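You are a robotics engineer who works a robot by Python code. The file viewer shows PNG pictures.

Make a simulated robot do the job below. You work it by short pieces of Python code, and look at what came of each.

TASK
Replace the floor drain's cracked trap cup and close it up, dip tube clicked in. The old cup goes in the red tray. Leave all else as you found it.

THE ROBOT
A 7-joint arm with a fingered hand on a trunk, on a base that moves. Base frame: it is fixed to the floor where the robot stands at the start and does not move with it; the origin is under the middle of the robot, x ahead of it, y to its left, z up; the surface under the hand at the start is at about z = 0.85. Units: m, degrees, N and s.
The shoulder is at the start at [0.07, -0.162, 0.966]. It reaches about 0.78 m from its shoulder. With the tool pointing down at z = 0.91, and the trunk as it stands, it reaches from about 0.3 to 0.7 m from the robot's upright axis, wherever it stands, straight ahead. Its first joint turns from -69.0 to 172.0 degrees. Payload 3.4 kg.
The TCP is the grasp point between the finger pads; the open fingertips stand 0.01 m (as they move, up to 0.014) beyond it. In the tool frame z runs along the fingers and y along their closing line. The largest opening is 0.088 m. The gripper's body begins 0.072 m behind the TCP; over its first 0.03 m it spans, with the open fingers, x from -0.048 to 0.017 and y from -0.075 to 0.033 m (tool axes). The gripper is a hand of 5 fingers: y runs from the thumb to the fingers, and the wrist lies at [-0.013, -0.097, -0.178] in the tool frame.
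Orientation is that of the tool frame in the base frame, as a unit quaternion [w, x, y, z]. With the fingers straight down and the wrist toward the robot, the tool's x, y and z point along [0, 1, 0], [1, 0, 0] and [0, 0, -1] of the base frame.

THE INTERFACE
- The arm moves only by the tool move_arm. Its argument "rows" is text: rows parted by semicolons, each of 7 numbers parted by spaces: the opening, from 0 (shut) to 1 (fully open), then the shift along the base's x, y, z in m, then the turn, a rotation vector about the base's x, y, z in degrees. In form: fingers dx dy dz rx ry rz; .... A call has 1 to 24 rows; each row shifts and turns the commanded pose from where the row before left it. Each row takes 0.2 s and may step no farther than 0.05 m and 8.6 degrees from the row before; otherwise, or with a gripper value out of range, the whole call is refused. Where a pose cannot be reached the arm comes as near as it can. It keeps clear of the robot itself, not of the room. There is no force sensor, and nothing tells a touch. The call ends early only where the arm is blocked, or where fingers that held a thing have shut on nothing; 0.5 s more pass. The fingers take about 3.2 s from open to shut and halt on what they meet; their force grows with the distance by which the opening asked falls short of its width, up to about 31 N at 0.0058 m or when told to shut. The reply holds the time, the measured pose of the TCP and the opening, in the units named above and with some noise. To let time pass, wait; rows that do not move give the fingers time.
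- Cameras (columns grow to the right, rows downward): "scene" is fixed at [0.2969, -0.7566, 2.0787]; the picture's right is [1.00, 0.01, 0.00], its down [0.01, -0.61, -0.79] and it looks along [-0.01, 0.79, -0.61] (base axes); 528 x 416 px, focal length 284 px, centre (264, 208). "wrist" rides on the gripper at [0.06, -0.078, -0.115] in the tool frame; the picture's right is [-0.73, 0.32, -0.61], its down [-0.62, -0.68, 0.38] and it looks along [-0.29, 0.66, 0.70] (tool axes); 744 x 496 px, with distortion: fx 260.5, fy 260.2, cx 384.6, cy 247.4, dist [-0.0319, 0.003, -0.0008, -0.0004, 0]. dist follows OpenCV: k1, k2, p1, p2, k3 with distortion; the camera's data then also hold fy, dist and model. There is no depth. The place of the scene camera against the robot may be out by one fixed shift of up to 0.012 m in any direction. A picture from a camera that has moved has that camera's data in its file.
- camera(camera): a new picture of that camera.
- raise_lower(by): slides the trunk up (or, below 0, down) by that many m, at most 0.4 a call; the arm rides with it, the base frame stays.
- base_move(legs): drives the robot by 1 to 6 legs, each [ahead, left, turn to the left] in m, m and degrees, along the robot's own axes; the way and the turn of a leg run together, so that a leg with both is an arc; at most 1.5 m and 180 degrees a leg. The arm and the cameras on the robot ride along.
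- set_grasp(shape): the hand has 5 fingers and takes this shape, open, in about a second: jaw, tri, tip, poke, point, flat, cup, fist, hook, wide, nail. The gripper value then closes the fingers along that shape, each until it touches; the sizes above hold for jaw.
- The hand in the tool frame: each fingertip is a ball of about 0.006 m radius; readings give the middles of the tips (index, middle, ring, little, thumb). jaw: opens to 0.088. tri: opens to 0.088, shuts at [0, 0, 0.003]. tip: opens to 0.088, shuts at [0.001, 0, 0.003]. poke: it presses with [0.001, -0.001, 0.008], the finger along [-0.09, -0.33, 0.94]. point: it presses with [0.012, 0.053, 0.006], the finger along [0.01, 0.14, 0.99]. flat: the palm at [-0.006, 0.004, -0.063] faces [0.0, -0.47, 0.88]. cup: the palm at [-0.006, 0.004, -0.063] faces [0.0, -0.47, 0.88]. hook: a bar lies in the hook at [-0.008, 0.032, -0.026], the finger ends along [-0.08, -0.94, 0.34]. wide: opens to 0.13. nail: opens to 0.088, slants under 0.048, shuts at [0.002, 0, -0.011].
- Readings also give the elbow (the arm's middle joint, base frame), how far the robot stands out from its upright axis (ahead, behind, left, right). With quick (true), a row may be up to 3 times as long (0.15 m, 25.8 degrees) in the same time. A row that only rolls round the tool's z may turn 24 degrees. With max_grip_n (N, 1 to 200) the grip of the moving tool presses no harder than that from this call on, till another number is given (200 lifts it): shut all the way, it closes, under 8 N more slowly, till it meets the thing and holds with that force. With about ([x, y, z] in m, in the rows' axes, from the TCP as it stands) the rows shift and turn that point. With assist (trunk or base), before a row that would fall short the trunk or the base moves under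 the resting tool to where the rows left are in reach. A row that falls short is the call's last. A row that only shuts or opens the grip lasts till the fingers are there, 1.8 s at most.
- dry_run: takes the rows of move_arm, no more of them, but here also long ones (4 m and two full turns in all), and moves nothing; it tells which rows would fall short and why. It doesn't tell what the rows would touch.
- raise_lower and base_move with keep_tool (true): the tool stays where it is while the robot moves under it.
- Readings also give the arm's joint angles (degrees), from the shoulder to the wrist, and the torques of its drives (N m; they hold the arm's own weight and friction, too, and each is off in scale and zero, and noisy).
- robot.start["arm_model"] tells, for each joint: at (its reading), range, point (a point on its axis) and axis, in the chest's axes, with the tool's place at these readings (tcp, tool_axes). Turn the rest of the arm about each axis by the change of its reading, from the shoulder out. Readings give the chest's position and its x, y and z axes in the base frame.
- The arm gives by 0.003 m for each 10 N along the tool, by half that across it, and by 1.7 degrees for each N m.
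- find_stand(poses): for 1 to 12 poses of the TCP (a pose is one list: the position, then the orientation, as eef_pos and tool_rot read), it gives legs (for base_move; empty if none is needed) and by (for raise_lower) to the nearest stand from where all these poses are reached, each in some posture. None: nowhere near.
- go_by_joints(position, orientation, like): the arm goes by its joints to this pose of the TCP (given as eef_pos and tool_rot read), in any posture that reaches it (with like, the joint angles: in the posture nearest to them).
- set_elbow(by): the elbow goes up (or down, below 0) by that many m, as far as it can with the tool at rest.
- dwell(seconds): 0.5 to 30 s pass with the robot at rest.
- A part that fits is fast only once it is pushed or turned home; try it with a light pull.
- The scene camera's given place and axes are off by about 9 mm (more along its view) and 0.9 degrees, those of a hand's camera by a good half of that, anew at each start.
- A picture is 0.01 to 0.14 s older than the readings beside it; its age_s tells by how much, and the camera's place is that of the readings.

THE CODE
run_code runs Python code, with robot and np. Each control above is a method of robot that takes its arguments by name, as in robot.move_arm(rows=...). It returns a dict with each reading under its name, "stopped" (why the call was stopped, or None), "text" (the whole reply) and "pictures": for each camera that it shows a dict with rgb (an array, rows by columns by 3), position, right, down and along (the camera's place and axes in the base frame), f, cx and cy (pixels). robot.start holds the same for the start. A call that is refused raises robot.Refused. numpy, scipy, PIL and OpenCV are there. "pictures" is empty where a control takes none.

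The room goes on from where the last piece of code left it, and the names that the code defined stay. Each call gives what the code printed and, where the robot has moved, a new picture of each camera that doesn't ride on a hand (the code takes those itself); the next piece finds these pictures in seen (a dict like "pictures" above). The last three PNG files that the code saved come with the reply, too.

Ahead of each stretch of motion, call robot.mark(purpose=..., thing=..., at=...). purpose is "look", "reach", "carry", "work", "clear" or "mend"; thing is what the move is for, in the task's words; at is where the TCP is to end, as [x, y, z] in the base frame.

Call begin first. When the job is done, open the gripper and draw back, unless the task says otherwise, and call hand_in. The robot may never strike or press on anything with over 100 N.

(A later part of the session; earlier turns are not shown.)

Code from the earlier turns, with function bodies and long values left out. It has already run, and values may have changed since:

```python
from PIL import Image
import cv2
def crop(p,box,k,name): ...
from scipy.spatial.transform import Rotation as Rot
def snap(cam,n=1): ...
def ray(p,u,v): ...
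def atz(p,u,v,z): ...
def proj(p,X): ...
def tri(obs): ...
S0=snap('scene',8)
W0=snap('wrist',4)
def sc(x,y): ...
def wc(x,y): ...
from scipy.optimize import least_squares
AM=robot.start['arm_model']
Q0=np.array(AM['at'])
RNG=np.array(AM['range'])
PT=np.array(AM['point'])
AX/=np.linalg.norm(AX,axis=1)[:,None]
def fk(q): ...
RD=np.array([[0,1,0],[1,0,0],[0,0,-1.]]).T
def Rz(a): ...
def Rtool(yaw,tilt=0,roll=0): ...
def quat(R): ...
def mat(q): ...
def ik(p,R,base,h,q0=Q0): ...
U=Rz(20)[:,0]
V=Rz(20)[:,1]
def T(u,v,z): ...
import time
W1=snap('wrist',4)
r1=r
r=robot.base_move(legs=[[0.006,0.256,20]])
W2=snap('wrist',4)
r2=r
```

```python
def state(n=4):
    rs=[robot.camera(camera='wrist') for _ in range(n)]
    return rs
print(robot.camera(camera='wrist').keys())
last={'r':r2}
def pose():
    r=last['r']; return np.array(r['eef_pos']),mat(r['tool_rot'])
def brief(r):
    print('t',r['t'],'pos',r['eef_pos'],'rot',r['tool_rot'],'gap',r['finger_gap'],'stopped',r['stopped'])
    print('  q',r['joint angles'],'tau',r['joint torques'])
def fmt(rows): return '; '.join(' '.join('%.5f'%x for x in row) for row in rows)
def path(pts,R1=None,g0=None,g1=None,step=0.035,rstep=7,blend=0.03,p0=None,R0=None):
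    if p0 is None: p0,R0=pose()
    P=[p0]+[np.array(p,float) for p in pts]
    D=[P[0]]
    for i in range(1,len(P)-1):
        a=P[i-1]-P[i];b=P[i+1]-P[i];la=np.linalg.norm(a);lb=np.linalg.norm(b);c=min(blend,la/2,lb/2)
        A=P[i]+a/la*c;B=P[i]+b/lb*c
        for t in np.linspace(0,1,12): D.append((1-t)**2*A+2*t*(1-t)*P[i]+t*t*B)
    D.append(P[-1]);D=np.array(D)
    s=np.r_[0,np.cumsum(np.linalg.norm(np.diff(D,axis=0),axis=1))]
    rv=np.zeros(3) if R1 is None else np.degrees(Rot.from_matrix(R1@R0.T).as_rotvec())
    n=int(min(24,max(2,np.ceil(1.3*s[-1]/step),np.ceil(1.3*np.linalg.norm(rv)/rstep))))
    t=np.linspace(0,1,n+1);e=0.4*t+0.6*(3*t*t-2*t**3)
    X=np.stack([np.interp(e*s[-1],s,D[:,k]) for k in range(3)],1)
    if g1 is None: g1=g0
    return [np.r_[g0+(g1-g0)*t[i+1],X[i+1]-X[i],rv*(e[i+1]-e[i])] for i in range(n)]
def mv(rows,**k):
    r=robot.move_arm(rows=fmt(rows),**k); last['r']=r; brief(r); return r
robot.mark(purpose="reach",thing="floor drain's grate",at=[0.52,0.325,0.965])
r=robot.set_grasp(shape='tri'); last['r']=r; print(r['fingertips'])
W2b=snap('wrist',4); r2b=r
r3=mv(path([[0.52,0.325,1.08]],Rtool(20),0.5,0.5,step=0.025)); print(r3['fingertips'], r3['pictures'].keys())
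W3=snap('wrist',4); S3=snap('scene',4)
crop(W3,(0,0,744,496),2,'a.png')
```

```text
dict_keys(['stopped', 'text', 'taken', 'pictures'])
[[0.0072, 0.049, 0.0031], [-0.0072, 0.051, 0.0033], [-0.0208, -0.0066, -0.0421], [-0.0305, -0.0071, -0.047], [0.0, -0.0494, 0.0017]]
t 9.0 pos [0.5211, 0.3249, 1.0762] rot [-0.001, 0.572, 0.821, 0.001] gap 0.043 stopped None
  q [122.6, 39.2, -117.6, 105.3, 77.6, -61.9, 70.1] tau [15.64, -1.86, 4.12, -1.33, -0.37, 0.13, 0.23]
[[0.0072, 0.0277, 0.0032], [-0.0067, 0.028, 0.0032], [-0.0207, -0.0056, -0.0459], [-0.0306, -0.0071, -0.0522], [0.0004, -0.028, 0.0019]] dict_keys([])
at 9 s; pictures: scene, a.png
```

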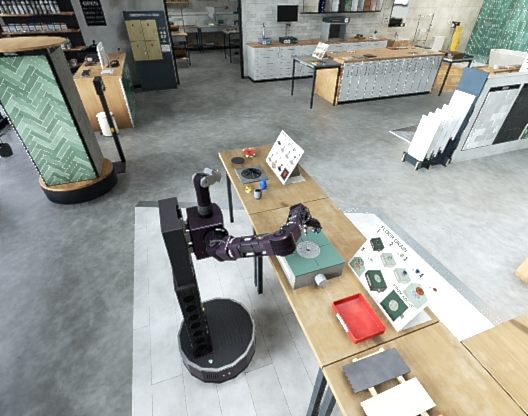

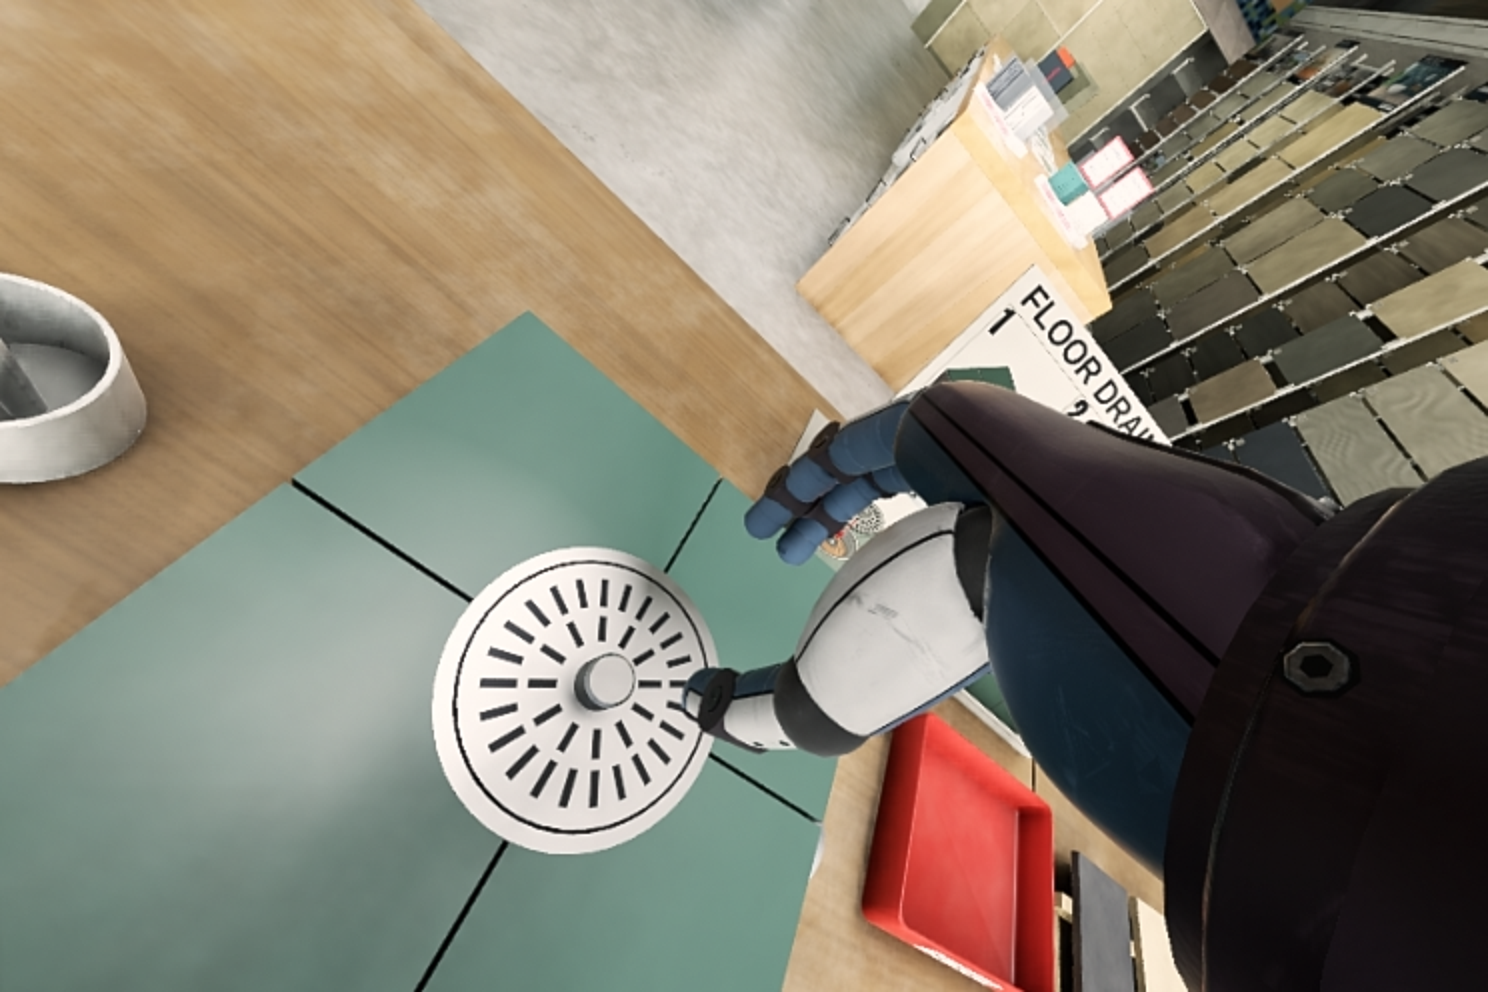

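```python
ps=[robot.camera(camera='wrist') for _ in range(4)]
print(ps[0]['text'],ps[0]['taken'])
for p in ps: p=p['pictures']['wrist']; print(p['position'],p['along'])
def camR(p): return np.stack([p['right'],p['down'],p['along']],1)
for p,r in [(W0,robot.start),(W1,r1),(W2,r2),(W2b,r2b),(W3,r3)]:
    R=mat(r['tool_rot']); print(R.T@(p['position']-r['eef_pos']), (R.T@camR(p)).ravel())
def overlay(p,box,k,name,curves=(),pts=()):
    im=np.array(Image.fromarray(p['rgb']).crop(box).resize((int((box[2]-box[0])*k),int((box[3]-box[1])*k)),Image.BICUBIC))
    cols=[(255,0,0),(0,255,0),(255,255,0),(255,0,255),(0,255,255),(255,128,0)]
    for i,c in enumerate(curves):
        uv=(proj(p,c)+.5-box[:2])*k
        for a in uv: cv2.circle(im,(int(round(a[0])),int(round(a[1]))),1,cols[i%6],-1)
    for X in pts:
        a=(proj(p,X)[0]+.5-box[:2])*k; cv2.drawMarker(im,(int(a[0]),int(a[1])),(255,0,0),cv2.MARKER_CROSS,12,1)
    Image.fromarray(im).save(name)
def circ(c,r,n=72,ax=(0,0,1)):
    ax=np.array(ax,float);ax/=np.linalg.norm(ax);a=np.cross(ax,[0.3,1,0.01]);a/=np.linalg.norm(a);b=np.cross(ax,a)
    t=np.linspace(0,2*np.pi,n,endpoint=False); return np.array(c)+r*(np.outer(np.cos(t),a)+np.outer(np.sin(t),b))
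def tips(r): return np.array(r['eef_pos'])+np.array(r['fingertips'])@mat(r['tool_rot']).T
def tipc(p,r): return [circ(t,0.006,24,t-p['position']) for t in tips(r)]
overlay(W3,(310,200,470,420),5,'a.png',tipc(W3,r3))
overlay(W2,(310,200,470,420),5,'b.png',tipc(W2,r2))
for nm,a,b in [('corner',(516,514),(528,310)),('seamL',(358,686),(292,481)),('seamfar',(663,623),(720,479)),('seamR',(726,888),(818,822)),('knob',(570,803),(612,679)),('rimL',(476,753),(472,600)),('rimfar',(615,709),(666,571)),('rimR',(644,846),(710,755)),('rimN',(500,919),(506,842))]:
    print(nm,tri([(W2,*wc(*a)),(W3,*wc(*b))]))
```

```text
taken 
[0.4265 0.3539 1.1911] [ 0.7154 -0.0441 -0.6975]
[0.4265 0.3539 1.1911] [ 0.7154 -0.0441 -0.6975]
[0.4265 0.3539 1.1911] [ 0.7154 -0.0441 -0.6975]
[0.4265 0.3539 1.1911] [ 0.7154 -0.0441 -0.6975]
[ 0.0604 -0.0777 -0.1162] [-0.7274 -0.6231 -0.2872  0.3236 -0.6807  0.6571 -0.605   0.3851  0.6968]
[ 0.0612 -0.0784 -0.114 ] [-0.7259 -0.6237 -0.2897  0.3239 -0.6818  0.6559 -0.6066  0.3823  0.697 ]
[ 0.0607 -0.0776 -0.1143] [-0.7258 -0.6238 -0.2898  0.3246 -0.6821  0.6554 -0.6065  0.3816  0.6975]
[ 0.0593 -0.0769 -0.1131] [-0.7257 -0.6239 -0.29    0.3238 -0.6816  0.656  -0.607   0.3822  0.6967]
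[ 0.0603 -0.0786 -0.1148] [-0.7251 -0.6242 -0.2911  0.3241 -0.6822  0.6555 -0.6076  0.3809  0.697 ]
corner (array([0.5945, 0.4988, 0.9562]), [array([0.8, 0. ]), array([-1.1, -0.2])])
seamL (array([0.4637, 0.452 , 0.9528]), [array([ 1.7, -0.6]), array([-2.8,  0.5])])
seamfar (array([0.6402, 0.3665, 0.9552]), [array([0.5, 0.2]), array([-0.7, -0.3])])
seamR (array([0.5544, 0.1952, 0.9638]), [array([0.1, 0.2]), array([-0.2, -0.3])])
knob (array([0.508 , 0.3216, 0.9786]), [array([1.3, 0.3]), array([-1.9, -0.5])])
rimL (array([0.4891, 0.3795, 0.9567]), [array([ 1.5, -0.3]), array([-2.2,  0.2])])
rimfar (array([0.5682, 0.3422, 0.9614]), [array([0.9, 0.3]), array([-1.2, -0.4])])
rimR (array([0.5284, 0.2635, 0.967 ]), [array([0.3, 0.3]), array([-0.5, -0.4])])
rimN (array([0.45  , 0.3002, 0.9657]), [array([ 1.3, -0.2]), array([-2. ,  0.3])])
at 9 s; pictures: a.png, b.png
```

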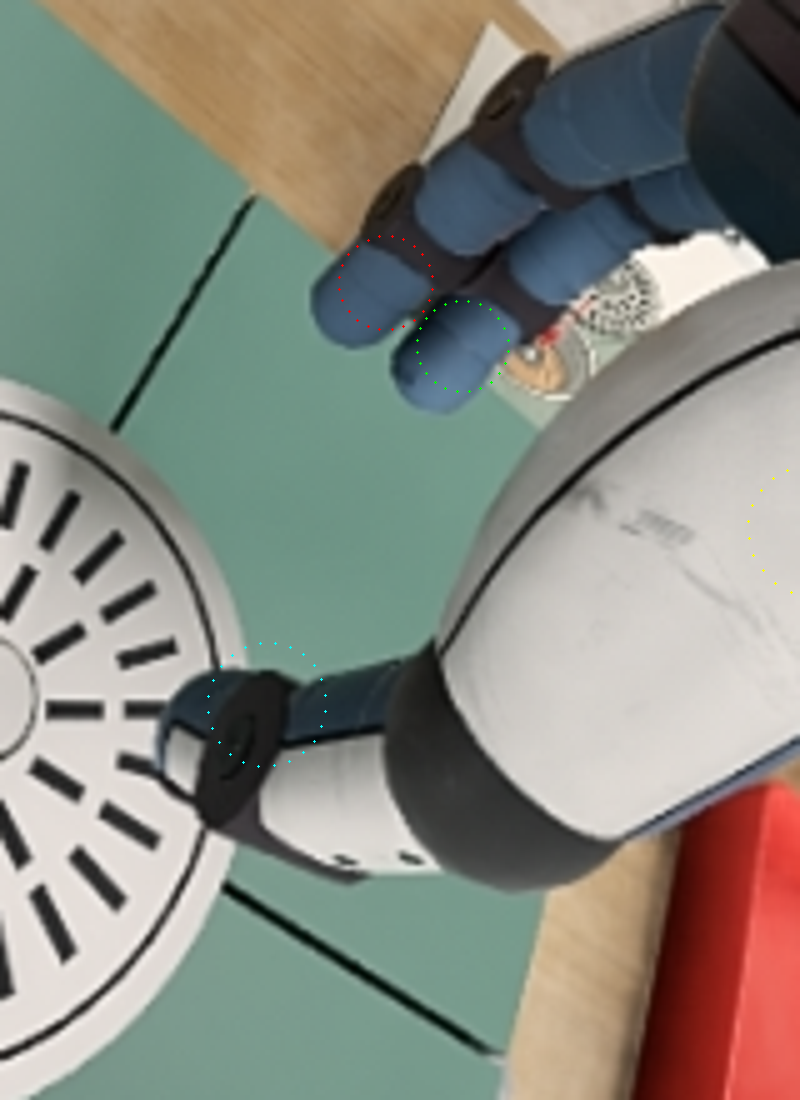

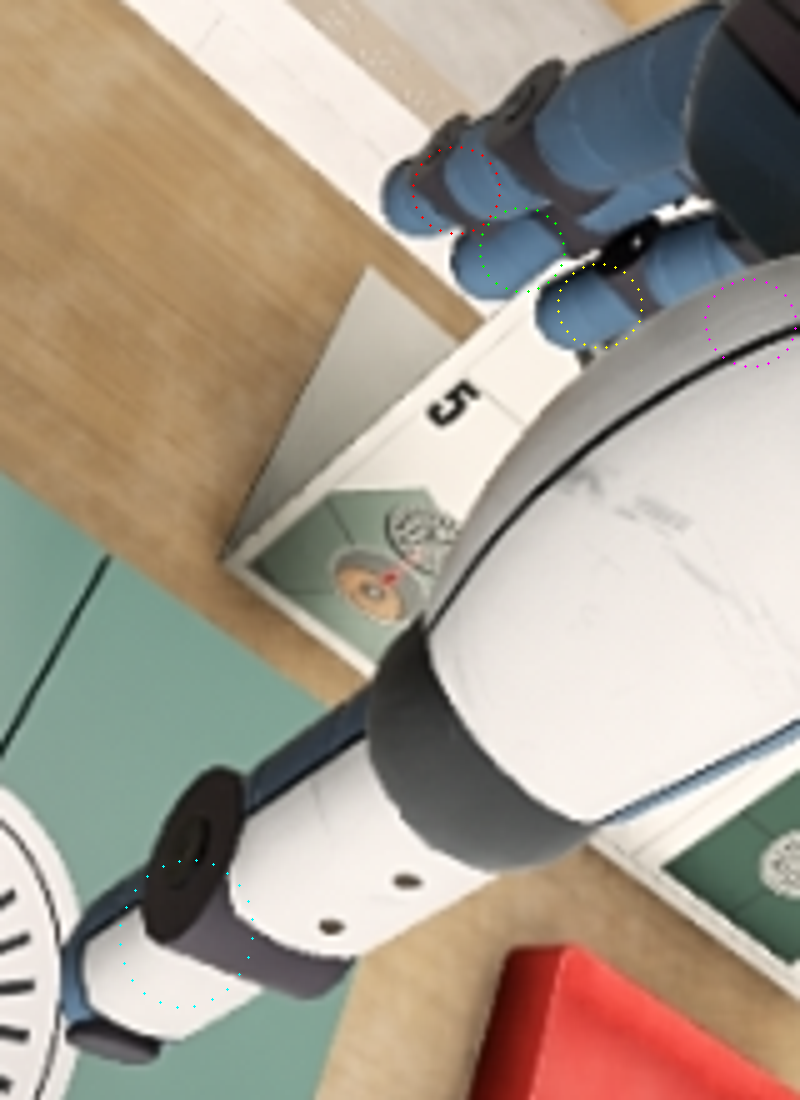

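```python
TC0=np.array([0.0603,-0.0779,-0.1147])
RC0=Rot.from_matrix([mat(r['tool_rot']).T@camR(p) for p,r in [(W0,robot.start),(W1,r1),(W2,r2),(W2b,r2b),(W3,r3)]]).mean().as_matrix()
def toolof(p):
    R=Rot.from_matrix(camR(p)).as_matrix()@RC0.T; return p['position']-R@TC0,R
HE=np.zeros(6)
def cor(p,he=None,d=None):
    he=HE if he is None else he
    t,R=toolof(p)
    if d is not None: t=t+d[:3]; R=Rot.from_rotvec(d[3:]).as_matrix()@R
    Rc=R@Rot.from_rotvec(he[3:]).as_matrix()@RC0
    q=dict(p);q.update(position=t+R@(TC0+he[:3]),right=Rc[:,0],down=Rc[:,1],along=Rc[:,2]);return q
for p in (W0,W1,W2,W2b,W3): print(toolof(p)[0])
mask=np.full((496,744),255,np.uint8)
cv2.fillPoly(mask,[np.array([(365,255),(400,205),(470,183),(660,240),(744,222),(744,496),(575,496),(570,435),(490,360),(430,390),(335,420),(315,395),(335,335),(385,320),(395,290)])],0)
sift=cv2.AffineFeature_create(cv2.SIFT_create(contrastThreshold=0.03),maxTilt=2)
def feats(p):
    if 'ft' not in p:
        g=cv2.cvtColor(p['rgb'],cv2.COLOR_RGB2GRAY); k,d=cv2.SIFT_create(contrastThreshold=0.02,enable_precise_upscale=True).detectAndCompute(g,mask); p['ft']=(np.array([a.pt for a in k]),d)
    return p['ft']
def nrm(p,uv):
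    K=np.array([[p['f'],0,p['cx']],[0,p['fy'],p['cy']],[0,0,1]])
    x=cv2.undistortPoints(np.array(uv,float).reshape(-1,1,2),K,np.array(p['dist']))[:,0]; x=np.c_[x,np.ones(len(x))]; return x/np.linalg.norm(x,axis=1)[:,None]
def epi(a,b,xa,xb):
    da=xa@camR(a).T;db=xb@camR(b).T;t=b['position']-a['position'];t=t/np.linalg.norm(t)
    na=np.cross(t,da);nb=np.cross(t,db)
    return 260*np.sum(na*db,1)/np.sqrt(np.sum(na*na,1)+np.sum(nb*nb,1))
def match(a,b,th=4):
    ka,da=feats(a);kb,db=feats(b)
    m=[x for x,y in cv2.BFMatcher().knnMatch(da,db,k=2) if x.distance<0.7*y.distance]
    xa=nrm(a,ka[[x.queryIdx for x in m]]);xb=nrm(b,kb[[x.trainIdx for x in m]])
    e=epi(cor(a),cor(b),xa,xb);ok=abs(e)<th
    return a,b,xa[ok],xb[ok]
pairs=[match(W0,W1),match(W2,W3),match(W1,W2),match(W1,W3),match(W0,W3)]
print([len(x[2]) for x in pairs])
def z5(x,y): return np.array([310+x/5-.5,200+y/5-.5])
tipobs=[(W3,r3['fingertips'][0],z5(356,302),1),(W3,r3['fingertips'][1],z5(437,368),1),(W3,r3['fingertips'][4],z5(216,733),2),
        (W2,r2['fingertips'][0],z5(424,196),1.5),(W2,r2['fingertips'][1],z5(492,259),1.5),(W2,r2['fingertips'][2],z5(577,311),1.5),(W2,r2['fingertips'][4],z5(127,968),3)]
def calib(views,pairs,extra=None):
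    idx={id(v):i for i,v in enumerate(views)}
    def f(x):
        he=x[:6];d=x[6:].reshape(-1,6);C=[cor(v,he,d[i]) for i,v in enumerate(views)]
        out=[he[:3]/0.004,he[3:]/0.007,(d[:,:3]/0.0005).ravel(),(d[:,3:]/0.0007).ravel()]
        for p,t,uv,s in tipobs:
            a,R=toolof(p); out.append((proj(cor(p,he),a+R@t)[0]-uv)/s)
        for a,b,xa,xb in pairs:
            e=epi(C[idx[id(a)]],C[idx[id(b)]],xa,xb)/0.3; out.append(np.sign(e)*np.sqrt(np.log1p(e*e)))
        return np.concatenate(out)
    r=least_squares(f,np.r_[HE,np.zeros(6*len(views))],x_scale=1e-3)
    sd=np.sqrt(np.diag(np.linalg.inv(r.jac.T@r.jac)))
    print('HE',r.x[:3]*1000,np.degrees(r.x[3:6]),'sd',sd[:3]*1000,np.degrees(sd[3:6]))
    print((r.x[6:].reshape(-1,6)*1000).round(1)); n=12+6*len(views)-6; print(r.fun[n:n+2*len(tipobs)].round(1), np.median(abs(r.fun[n+2*len(tipobs):]))*.3)
    return r.x[:6]
HE=calib([W0,W1,W2,W3],pairs)
for nm,a,b in [('corner',(516,514),(528,310)),('seamL',(358,686),(292,481)),('seamfar',(663,623),(720,479)),('seamR',(726,888),(818,822)),('knob',(570,803),(612,679)),('rimL',(476,753),(472,600)),('rimfar',(615,709),(666,571)),('rimR',(644,846),(710,755)),('rimN',(500,919),(506,842))]:
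    print(nm,tri([(cor(W2),*wc(*a)),(cor(W3),*wc(*b))]))
```

```text
[ 0.5786 -0.0634  1.0254]
[ 0.5787 -0.064   1.2229]
[0.5254 0.3908 1.2249]
[0.5276 0.3887 1.2245]
[0.5204 0.3244 1.0763]
[142, 122, 21, 17, 15]
HE [-2.9742  3.7922  0.4711] [-0.3856 -0.0371 -0.063 ] sd [0.6905 1.0537 1.3002] [0.1621 0.0914 0.1085]
[[-0.2 -0.   0.1 -0.2  0.2 -0.2]
 [ 0.2  0.   0.   0.2 -0.6  0.2]
 [ 0.1 -0.6  0.2 -0.4 -0.1 -0.7]
 [-0.1  0.6 -0.3  0.3  0.4  0.7]]
[-0.1 -0.3 -0.4 -0.6  1.   0.6  0.1  0.4  0.1  0.  -0.6  0.7  0.5 -0.2] 0.11815472572471804
corner (array([0.6017, 0.4986, 0.9558]), [array([0.6, 0. ]), array([-0.8, -0.1])])
seamL (array([0.4704, 0.4514, 0.9513]), [array([ 1.2, -0.5]), array([-2. ,  0.3])])
seamfar (array([0.6484, 0.3657, 0.9539]), [array([0.5, 0.2]), array([-0.6, -0.3])])
seamR (array([0.5628, 0.192 , 0.9602]), [array([0.2, 0.5]), array([-0.4, -0.7])])
knob (array([0.516 , 0.3198, 0.9738]), [array([1.2, 0.3]), array([-1.7, -0.5])])
rimL (array([0.4964, 0.3787, 0.9536]), [array([ 1.2, -0.2]), array([-1.8,  0.2])])
rimfar (array([0.5764, 0.341 , 0.9586]), [array([0.8, 0.3]), array([-1.1, -0.4])])
rimR (array([0.5371, 0.2604, 0.9616]), [array([0.4, 0.4]), array([-0.6, -0.5])])
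rimN (array([0.4575, 0.2967, 0.9557]), [array([ 1. , -0.2]), array([-1.6,  0.2])])
at 9 s; pictures: none, as the robot has not moved
```

```python
a,b=feats(W2),feats(W2b)
m=[x for x,y in cv2.BFMatcher().knnMatch(a[1],b[1],k=2) if x.distance<0.5*y.distance]
pa=a[0][[x.queryIdx for x in m]];pb=b[0][[x.trainIdx for x in m]]
sel=(pa[:,0]<320)&(pa[:,1]>340);print(np.median((pb-pa)[sel],0),np.median((pb-pa)[~sel],0))
r4=mv(path([[0.5165,0.3205,1.002]],Rtool(20),0.45,0.45,step=0.02)); print(r4['fingertips'],r4['chest position'])
W4=snap('wrist',4); print(toolof(W4)[0])
crop(W4,(0,0,744,496),2,'a.png')
overlay(cor(W4),(290,220,430,380),6,'b.png',tipc(W4,r4))
```

```text
[-0.5479 -0.405 ] [-0.1107 -0.2472]
t 10.4 pos [0.5121, 0.3209, 1.0024] rot [-0.002, 0.575, 0.818, -0.001] gap 0.0396 stopped None
  q [114.3, 40.3, -120.1, 110.1, 64.7, -59.1, 79.9] tau [16.53, -0.02, 4.42, -0.31, -0.27, 0.17, 0.17]
[[0.0076, 0.0264, 0.0034], [-0.007, 0.0247, 0.0026], [-0.0207, -0.0056, -0.0459], [-0.0306, -0.0071, -0.0522], [-0.0001, -0.027, 0.0022]] [-0.0364, 0.2476, 1.1688]
[0.5138 0.3207 1.0022]
at 10 s; pictures: scene, a.png, b.png
```

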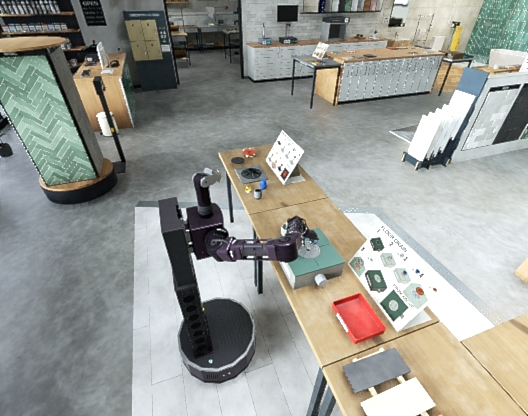

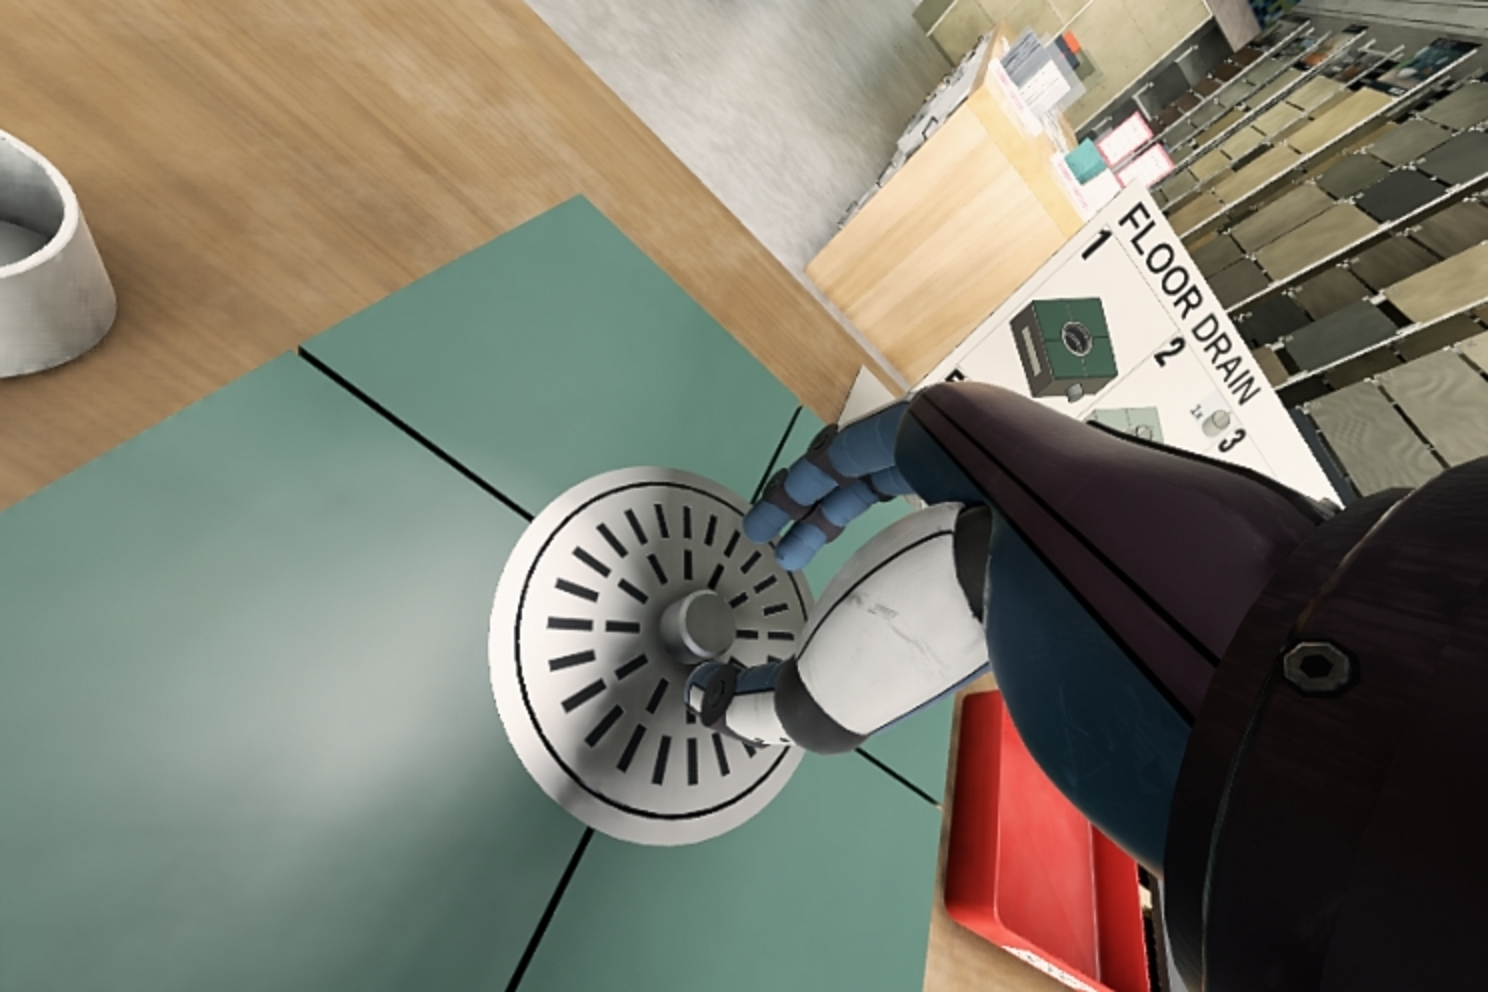

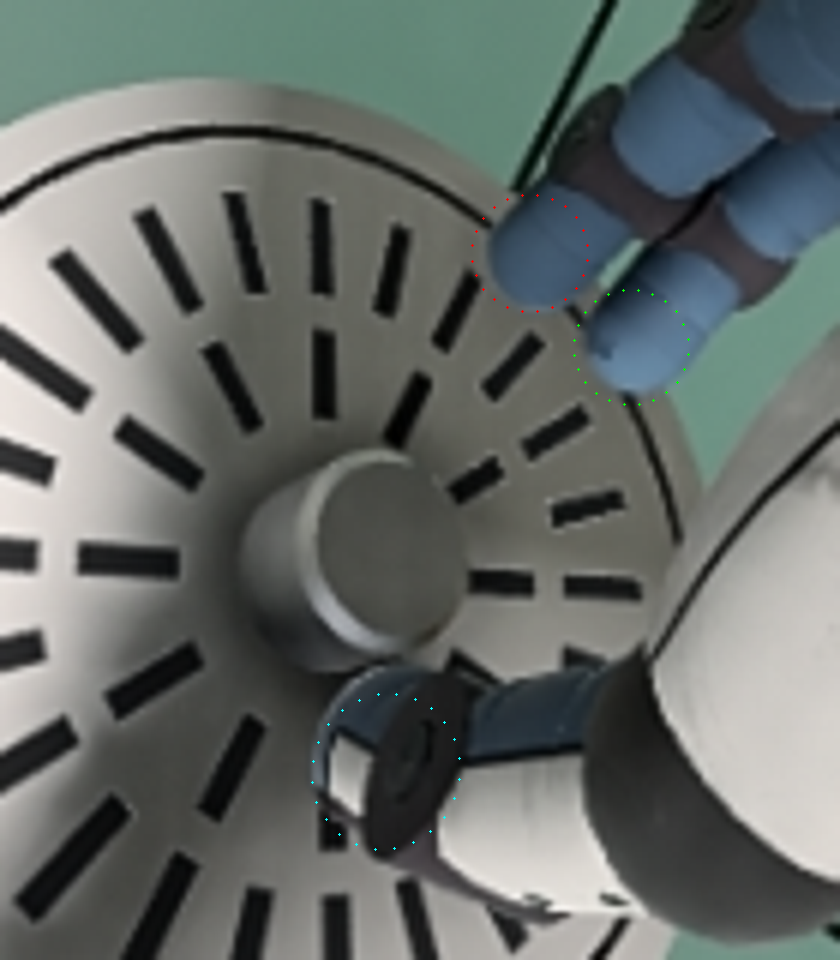

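```python
from scipy.ndimage import map_coordinates, gaussian_filter
# model: cx,cy,z,yaw,half,rrim
M=np.array([0.516,0.320,0.955,19.5,0.14,0.0625])
def mcurves(M):
    c=M[:3];u=Rz(M[3])[:,0];v=Rz(M[3])[:,1];out=[]
    t=np.linspace(0,2*np.pi,48,endpoint=False)+.06
    X=[c+M[5]*np.c_[np.cos(t),np.sin(t),0*t]];Tg=[np.c_[-np.sin(t),np.cos(t),0*t]];K=[0]*48
    for a,b in [(u,v),(-u,v),(v,u),(-v,u)]:
        s=np.r_[np.linspace(-.92,-.08,8),np.linspace(.08,.92,8)]
        X.append(c+a*M[4]+np.outer(s*M[4],b));Tg.append(np.tile(b,(16,1)));K+=[1]*16
        s=np.linspace(.07,.13,8); X.append(c+np.outer(s,a));Tg.append(np.tile(a,(8,1)));K+=[2]*8
    return np.vstack(X),np.vstack(Tg),np.array(K)
def edges(p,C,M,rng=6):
    X,Tg,K=mcurves(M);uv=proj(C,X);tg=proj(C,X+Tg*1e-4)-uv;tg/=np.linalg.norm(tg,axis=1)[:,None];n=np.c_[-tg[:,1],tg[:,0]]
    im=p['rgb'].astype(float);G=gaussian_filter(im[...,1]-im[...,0],.6);L=gaussian_filter(im.mean(2),1.0)
    s=np.arange(-rng,rng+.01,.1);res=[]
    dep=(X-C['position'])@C['along']
    for i in range(len(X)):
        if dep[i]<.03 or not(8<uv[i,0]<736 and 8<uv[i,1]<488) or mask[int(uv[i,1]),int(uv[i,0])]==0: continue
        q=uv[i]+np.outer(s,n[i])
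        if K[i]<2:
            pr=map_coordinates(G,[q[:,1],q[:,0]],order=3,prefilter=False);g=abs(np.gradient(pr))*10;j=g.argmax()
            if g[j]<4: continue
        else:
            pr=map_coordinates(L,[q[:,1],q[:,0]],order=3,prefilter=False);j=pr.argmin()
            if min(pr[0],pr[-1])-pr[j]<15: continue
        if 0<j<len(s)-1: res.append((i,*q[j],*n[i]))
    return np.array(res)
def eres(C,M,E):
    X=mcurves(M)[0][E[:,0].astype(int)]; return np.sum((proj(C,X)-E[:,1:3])*E[:,3:5],1)
def rob(e): return np.sign(e)*np.sqrt(np.log1p(e*e))
tipobs+= [(W4,r4['fingertips'][0],np.array([290+543/6-.5,220+256/6-.5]),1),(W4,r4['fingertips'][1],np.array([290+640/6-.5,220+341/6-.5]),1),(W4,r4['fingertips'][4],np.array([290+385/6-.5,220+745/6-.5]),2)]
def calib2(views,pairs,ev):
    global HE,M
    idx={id(v):i for i,v in enumerate(views)}
    x=np.r_[HE,M,np.concatenate([v.get('d',np.zeros(6)) for v in views])]
    for it in range(2):
        d=x[12:].reshape(-1,6);Es=[edges(v,cor(v,x[:6],d[idx[id(v)]]),x[6:12],7 if it==0 else 4) for v in ev]
        def f(x):
            he=x[:6];d=x[12:].reshape(-1,6);C=[cor(v,he,d[i]) for i,v in enumerate(views)]
            out=[he[:3]/0.004,he[3:]/0.007,(d[:,:3]/0.0009).ravel(),(d[:,3:]/0.001).ravel()]
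            for p,t,uv,s in tipobs:
                a,R=toolof(p); out.append((proj(cor(p,he),a+R@t)[0]-uv)/s)
            for a,b,xa,xb in pairs: out.append(rob(epi(C[idx[id(a)]],C[idx[id(b)]],xa,xb)/0.3))
            for v,E in zip(ev,Es): out.append(rob(eres(C[idx[id(v)]],x[6:12],E)/0.4))
            return np.concatenate(out)
        r=least_squares(f,x,x_scale='jac',max_nfev=25);x=r.x
    sd=np.sqrt(np.diag(np.linalg.inv(r.jac.T@r.jac)))
    HE=x[:6];M=x[6:12]
    print('HE',x[:3]*1000,np.degrees(x[3:6]),'sd',sd[:3]*1000,np.degrees(sd[3:6]));print('M',M,sd[6:12])
    for i,v in enumerate(views): v['d']=x[12+6*i:18+6*i]
    print((x[12:].reshape(-1,6)*1000).round(1))
    print([(len(E),round(float(np.median(abs(eres(cor(v,HE,v['d']),M,E)))),2)) for v,E in zip(ev,Es)])
pairs+= [match(W3,W4),match(W2,W4)]
t0=time.time();calib2([W0,W1,W2,W3,W4],pairs,[W2,W3,W4]);print(time.time()-t0)
def C_(p): return cor(p,HE,p.get('d'))
def tool(p):
    t,R=toolof(p);d=p.get('d',np.zeros(6));return t+d[:3],Rot.from_rotvec(d[3:]).as_matrix()@R
print(tool(W4))
print(tri([(C_(W2),*wc(570,803)),(C_(W3),*wc(612,679)),(C_(W4),290+392/6-.5,220+549/6-.5)]))
Z=np.array([0,0,1.])
overlay(C_(W4),(235,220,425,430),5,'a.png',[circ(M[:3],M[5]),circ(M[:3],0.055),circ(M[:3],0.011),circ(M[:3]+Z*.016,0.011)])
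```

```text
HE [-2.746   3.2716 -0.0258] [-0.4272 -0.0196 -0.109 ] sd [0.6097 0.9103 1.115 ] [0.056  0.0559 0.1296]
M [ 0.5172  0.3188  0.9569 20.0159  0.1408  0.0631] [0.0012 0.0007 0.0018 0.1289 0.0007 0.0003]
[[ 0.   0.   0.1 -0.3  0.5 -0.2]
 [ 0.3 -0.   0.3  0.4 -0.7  0.2]
 [ 1.  -0.7 -0.3 -0.8 -0.2 -0.2]
 [-0.4  0.6  0.1  0.7  0.4  1.3]
 [-0.9  0.  -0.2 -0.  -0.4 -1.2]]
[(102, 0.09), (87, 0.07), (71, 0.08)]
2.6698215007781982
(array([0.5128, 0.3207, 1.0019]), array([[-0.3391,  0.9407, -0.0032],
       [ 0.9407,  0.3391,  0.0005],
       [ 0.0015, -0.0028, -1.    ]]))
(array([0.5168, 0.3192, 0.9715]), [array([0.5, 0.2]), array([-0.5,  0.1]), array([-0.4, -0.5])])
at 10 s; pictures: a.png
```

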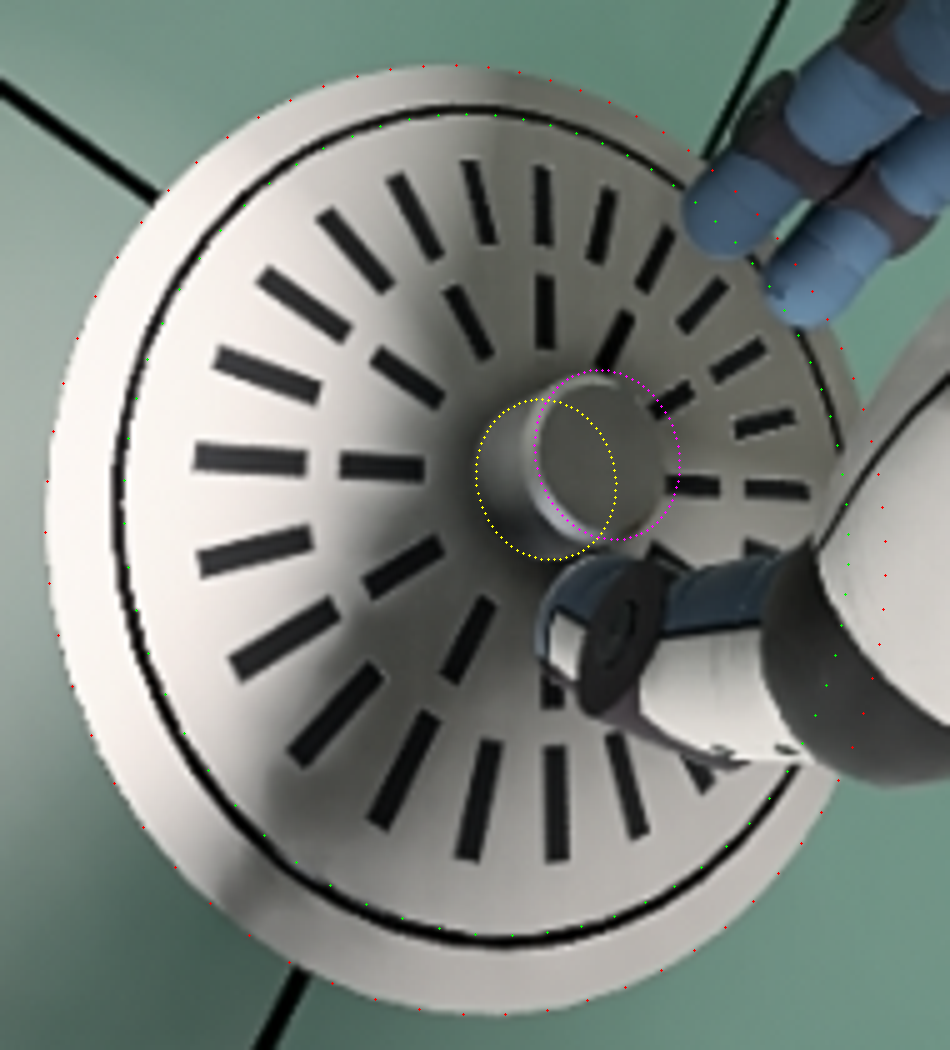

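```python
def locate(p,verbose=True):
    d=np.zeros(6)
    for it in range(3):
        E=edges(p,cor(p,HE,d),M,8 if it==0 else 4)
        if len(E)<15: print('few edges'); break
        d=least_squares(lambda d:np.r_[d[:3]/0.001,d[3:]/0.0012,rob(eres(cor(p,HE,d),M,E)/(1.5 if it==0 else .4))],d,x_scale=1e-3).x
    p['d']=d;t,R=tool(p)
    if verbose and len(E): print('tool',t,'rel uvz mm',(Rz(20).T@(t-M[:3])*1000).round(1),'rot',np.degrees(Rot.from_matrix(R@RD.T@Rz(20).T).as_rotvec()).round(2),'d',(d*1000).round(1),len(E),round(float(np.median(abs(eres(C_(p),M,E)))),2))
    return t,R
def look(n=3):
    p=snap('wrist',n);last['pose']=locate(p);last['pr']=last['r'];p['r']=last['r'];return p
def pose():
    if last.get('pr') is last['r']: return last['pose']
    r=last['r']; return np.array(r['eef_pos']),mat(r['tool_rot'])
def D(u=0,v=0,z=0): return M[:3]+U*u+V*v+Z*z
def tipc(p):
    t,R=tool(p);return [circ(t+R@a,0.006,24,t+R@a-C_(p)['position']) for a in np.array(p['r']['fingertips'])[[0,1,4]]]
W4b=look()
r5=mv(path([D(0,0,0.0125)],Rtool(20),0.45,0.45,step=0.012))
W5=look()
overlay(C_(W5),(290,220,430,380),6,'b.png',tipc(W5)+[circ(D(),0.011),circ(D(z=.014),0.011)])
```

```text
tool [0.5129 0.3207 1.0019] rel uvz mm [-3.5  3.3 45. ] rot [ 0.03  0.2  -0.16] d [-0.9  0.  -0.2 -0.  -0.1 -1. ] 71 0.09
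t 11.6 pos [0.5191, 0.3194, 0.9704] rot [0.001, 0.575, 0.818, -0.003] gap 0.0396 stopped None
  q [110.3, 39.4, -122.1, 108.6, 59.2, -56.8, 82.7] tau [16.11, -1.05, 4.37, -0.04, -0.29, 0.02, 0.21]
tool [0.5196 0.3196 0.9688] rel uvz mm [ 2.6 -0.1 11.8] rot [-0.42 -0.25 -0.21] d [-0.8  1.2 -1.2 -0.7  0.2  0.8] 73 0.1
at 12 s; pictures: scene, b.png
```

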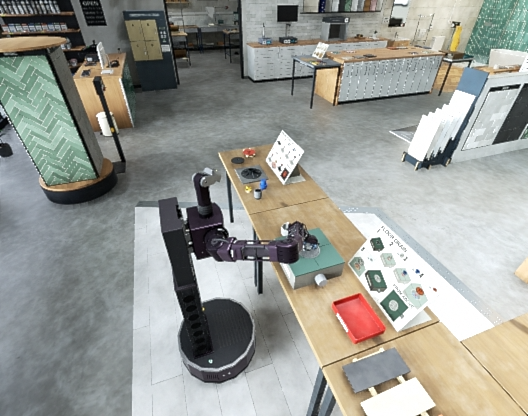

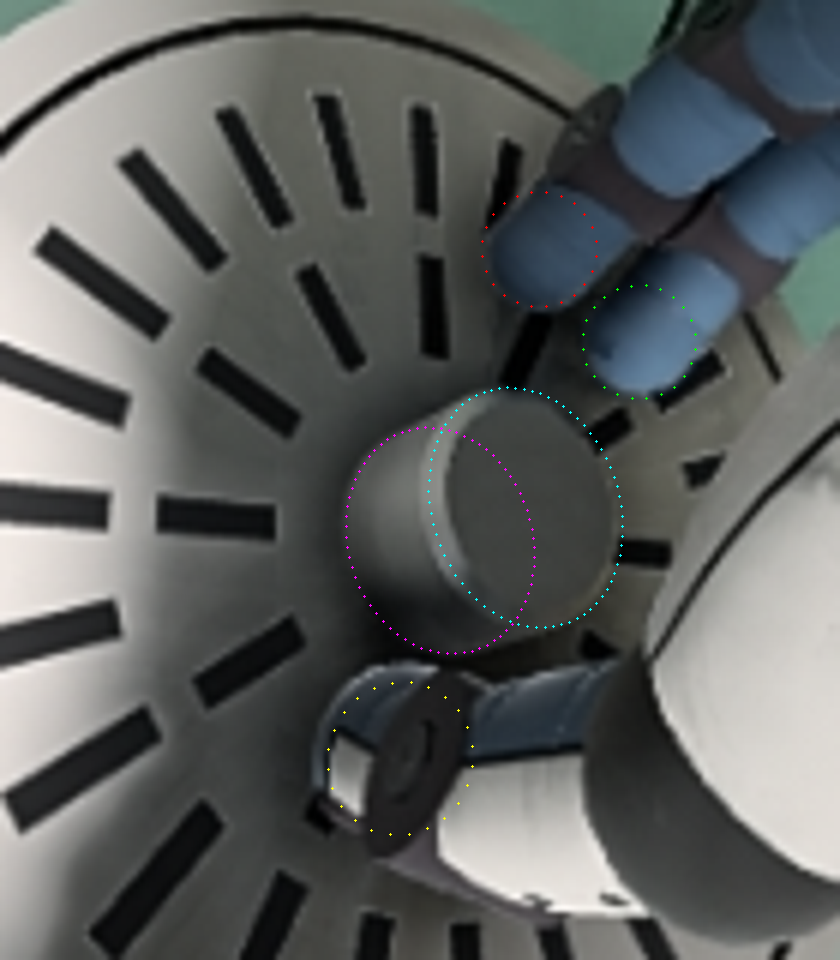

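```python
CMD={'p':np.array([0.5194,0.3196,0.9692]),'R':Rot.from_rotvec([-.2,0,-.2],degrees=True).as_matrix()@Rtool(20),'g':0.45}
def pose(): return CMD['p'].copy(),CMD['R'].copy()
def mv(rows,**k):
    r=robot.move_arm(rows=fmt(rows),**k); last['r']=r; brief(r)
    for row in rows:
        CMD['p']=CMD['p']+row[1:4];CMD['R']=Rot.from_rotvec(row[4:7],degrees=True).as_matrix()@CMD['R'];CMD['g']=row[0]
    print('  cmd rel uvz',(Rz(20).T@(CMD['p']-M[:3])*1000).round(1),'meas',(Rz(20).T@(r['eef_pos']-M[:3])*1000).round(1))
    if r['stopped']: print(r['text']); raise RuntimeError('stopped')
    return r
def grip(g,n=1): return [np.r_[g,np.zeros(6)] for _ in range(n)]
r=mv(path([D(0.0005,0,0.011)],Rtool(20),0.4,0.3)+grip(0,2),max_grip_n=20); print(r['fingertips'])
W6=look()
overlay(C_(W6),(290,220,430,380),6,'a.png',tipc(W6)+[circ(D(),0.011),circ(D(z=.014),0.011)])
robot.mark(purpose="carry",thing="floor drain's grate",at=list(D(.083,.083,.015)))
r=mv(path([D(0.0005,0,0.04)],None,0,0,step=0.008)); print(r['fingertips'])
W7=look()
t,R=tool(W7)
overlay(C_(W7),(220,180,460,440),4,'b.png',[circ(t-Z*.011,0.055),circ(t+Z*.003,0.011)])
```

```text
t 13.2 pos [0.5147, 0.32, 0.9701] rot [0.003, 0.571, 0.821, -0.002] gap 0.0196 stopped None
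  q [110.3, 39.8, -122.0, 109.6, 58.8, -56.9, 82.9] tau [17.82, 0.89, 4.17, -1.33, -0.51, -0.03, 0.27]
  cmd rel uvz [ 0.5 -0.  11. ] meas [-2.   2.  13.2]
[[0.0071, 0.015, 0.0028], [-0.0081, 0.0152, 0.0021], [-0.0215, -0.0062, -0.0518], [-0.0298, -0.0075, -0.0567], [0.0004, -0.0121, 0.0015]]
tool [0.5145 0.3192 0.9683] rel uvz mm [-2.4  1.3 11.4] rot [-0.39 -0.15  0.34] d [-0.   0.2 -1.5  0.2  0.1  0.2] 74 0.1
t 15.0 pos [0.5171, 0.318, 0.9985] rot [0.003, 0.572, 0.82, -0.002] gap 0.0035 stopped stopped in row 5: the held thing left the tool; the commanded pose is now the measured one
  q [114.2, 40.1, -121.3, 109.3, 64.1, -57.9, 79.4] tau [15.9, -1.09, 4.33, -0.68, -0.25, 0.11, 0.12]
  cmd rel uvz [ 0.5 -0.  40. ] meas [-0.4 -0.7 41.6]
t: 15.0
eef_pos: [0.5171, 0.318, 0.9985]
tool_rot: [0.003, 0.572, 0.82, -0.002]
finger_gap: 0.0035
shape: tri
fingertips: [[0.0076, 0.0088, 0.0033], [-0.0078, 0.0064, 0.0019], [-0.0207, -0.006, -0.0476], [-0.0305, -0.0069, -0.0531], [0.0014, -0.0033, 0.001]]
joint angles: [114.2, 40.1, -121.3, 109.3, 64.1, -57.9, 79.4]
joint torques: [15.9, -1.09, 4.33, -0.68, -0.25, 0.11, 0.12]
elbow: [0.3661, 0.0339, 1.2574]
joints allow a turn about the tool's z of: [80.0, -110.0]
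trunk travel left (down, up): [-0.652, 0.288]
robot x, y, heading: [-0.0371, 0.2517, 20.5]
stands out: [0.587, 0.261, 0.261, 0.417]
chest position: [-0.0364, 0.2463, 1.1693]
chest axes: [[0.9378, 0.3471, -0.0009], [-0.3471, 0.9378, 0.0015], [0.0014, -0.0011, 1.0]]
stopped in row 5: the held thing left the tool; the commanded pose is now the measured one
Traceback (most recent call last):
  File "code12", line 16, in <module>
    r=mv(path([D(0.0005,0,0.04)],None,0,0,step=0.008)); print(r['fingertips'])
  File "code12", line 9, in mv
    if r['stopped']: print(r['text']); raise RuntimeError('stopped')
                                       ^^^^^^^^^^^^^^^^^^^^^^^^^^^^^
RuntimeError: stopped
at 15 s; pictures: scene, a.png
```

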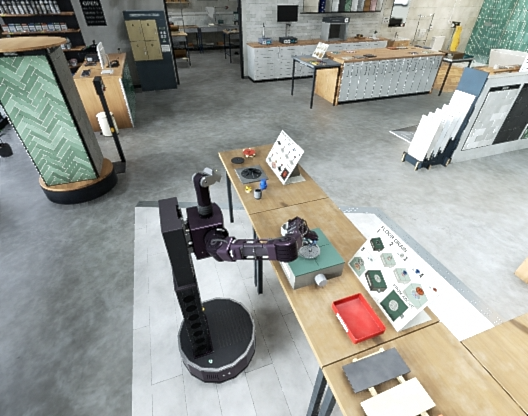

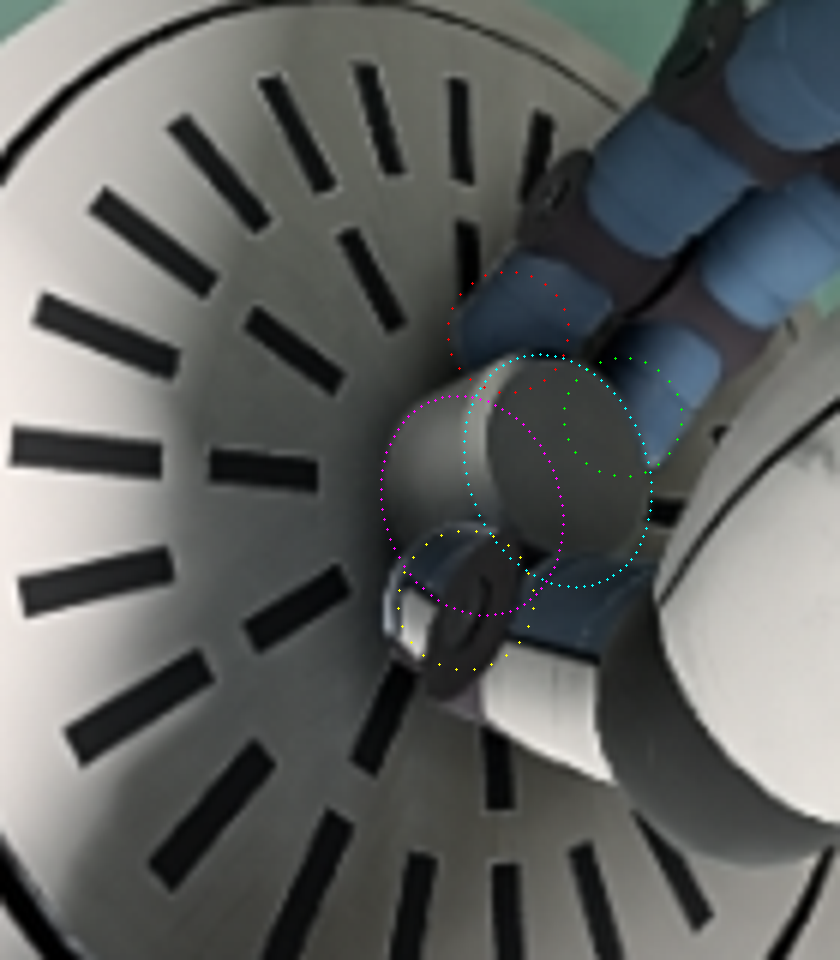

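```python
W7=look()
overlay(C_(W7),(220,180,460,440),4,'b.png',[circ(D(),0.055),circ(D(z=.014),0.011)]+tipc(W7))
overlay(C_(W6),(220,180,460,440),4,'a.png',[circ(D(),0.055),circ(D(z=.014),0.011)])
overlay(C_(W7),(330,240,430,360),9,'c.png',tipc(W7))
```

```text
tool [0.5175 0.3185 0.9976] rel uvz mm [ 0.2 -0.4 40.7] rot [-0.35 -0.16  0.28] d [-0.3  0.8 -0.9 -0.5  0.1  0.7] 67 0.09
at 15 s; pictures: b.png, a.png, c.png
```

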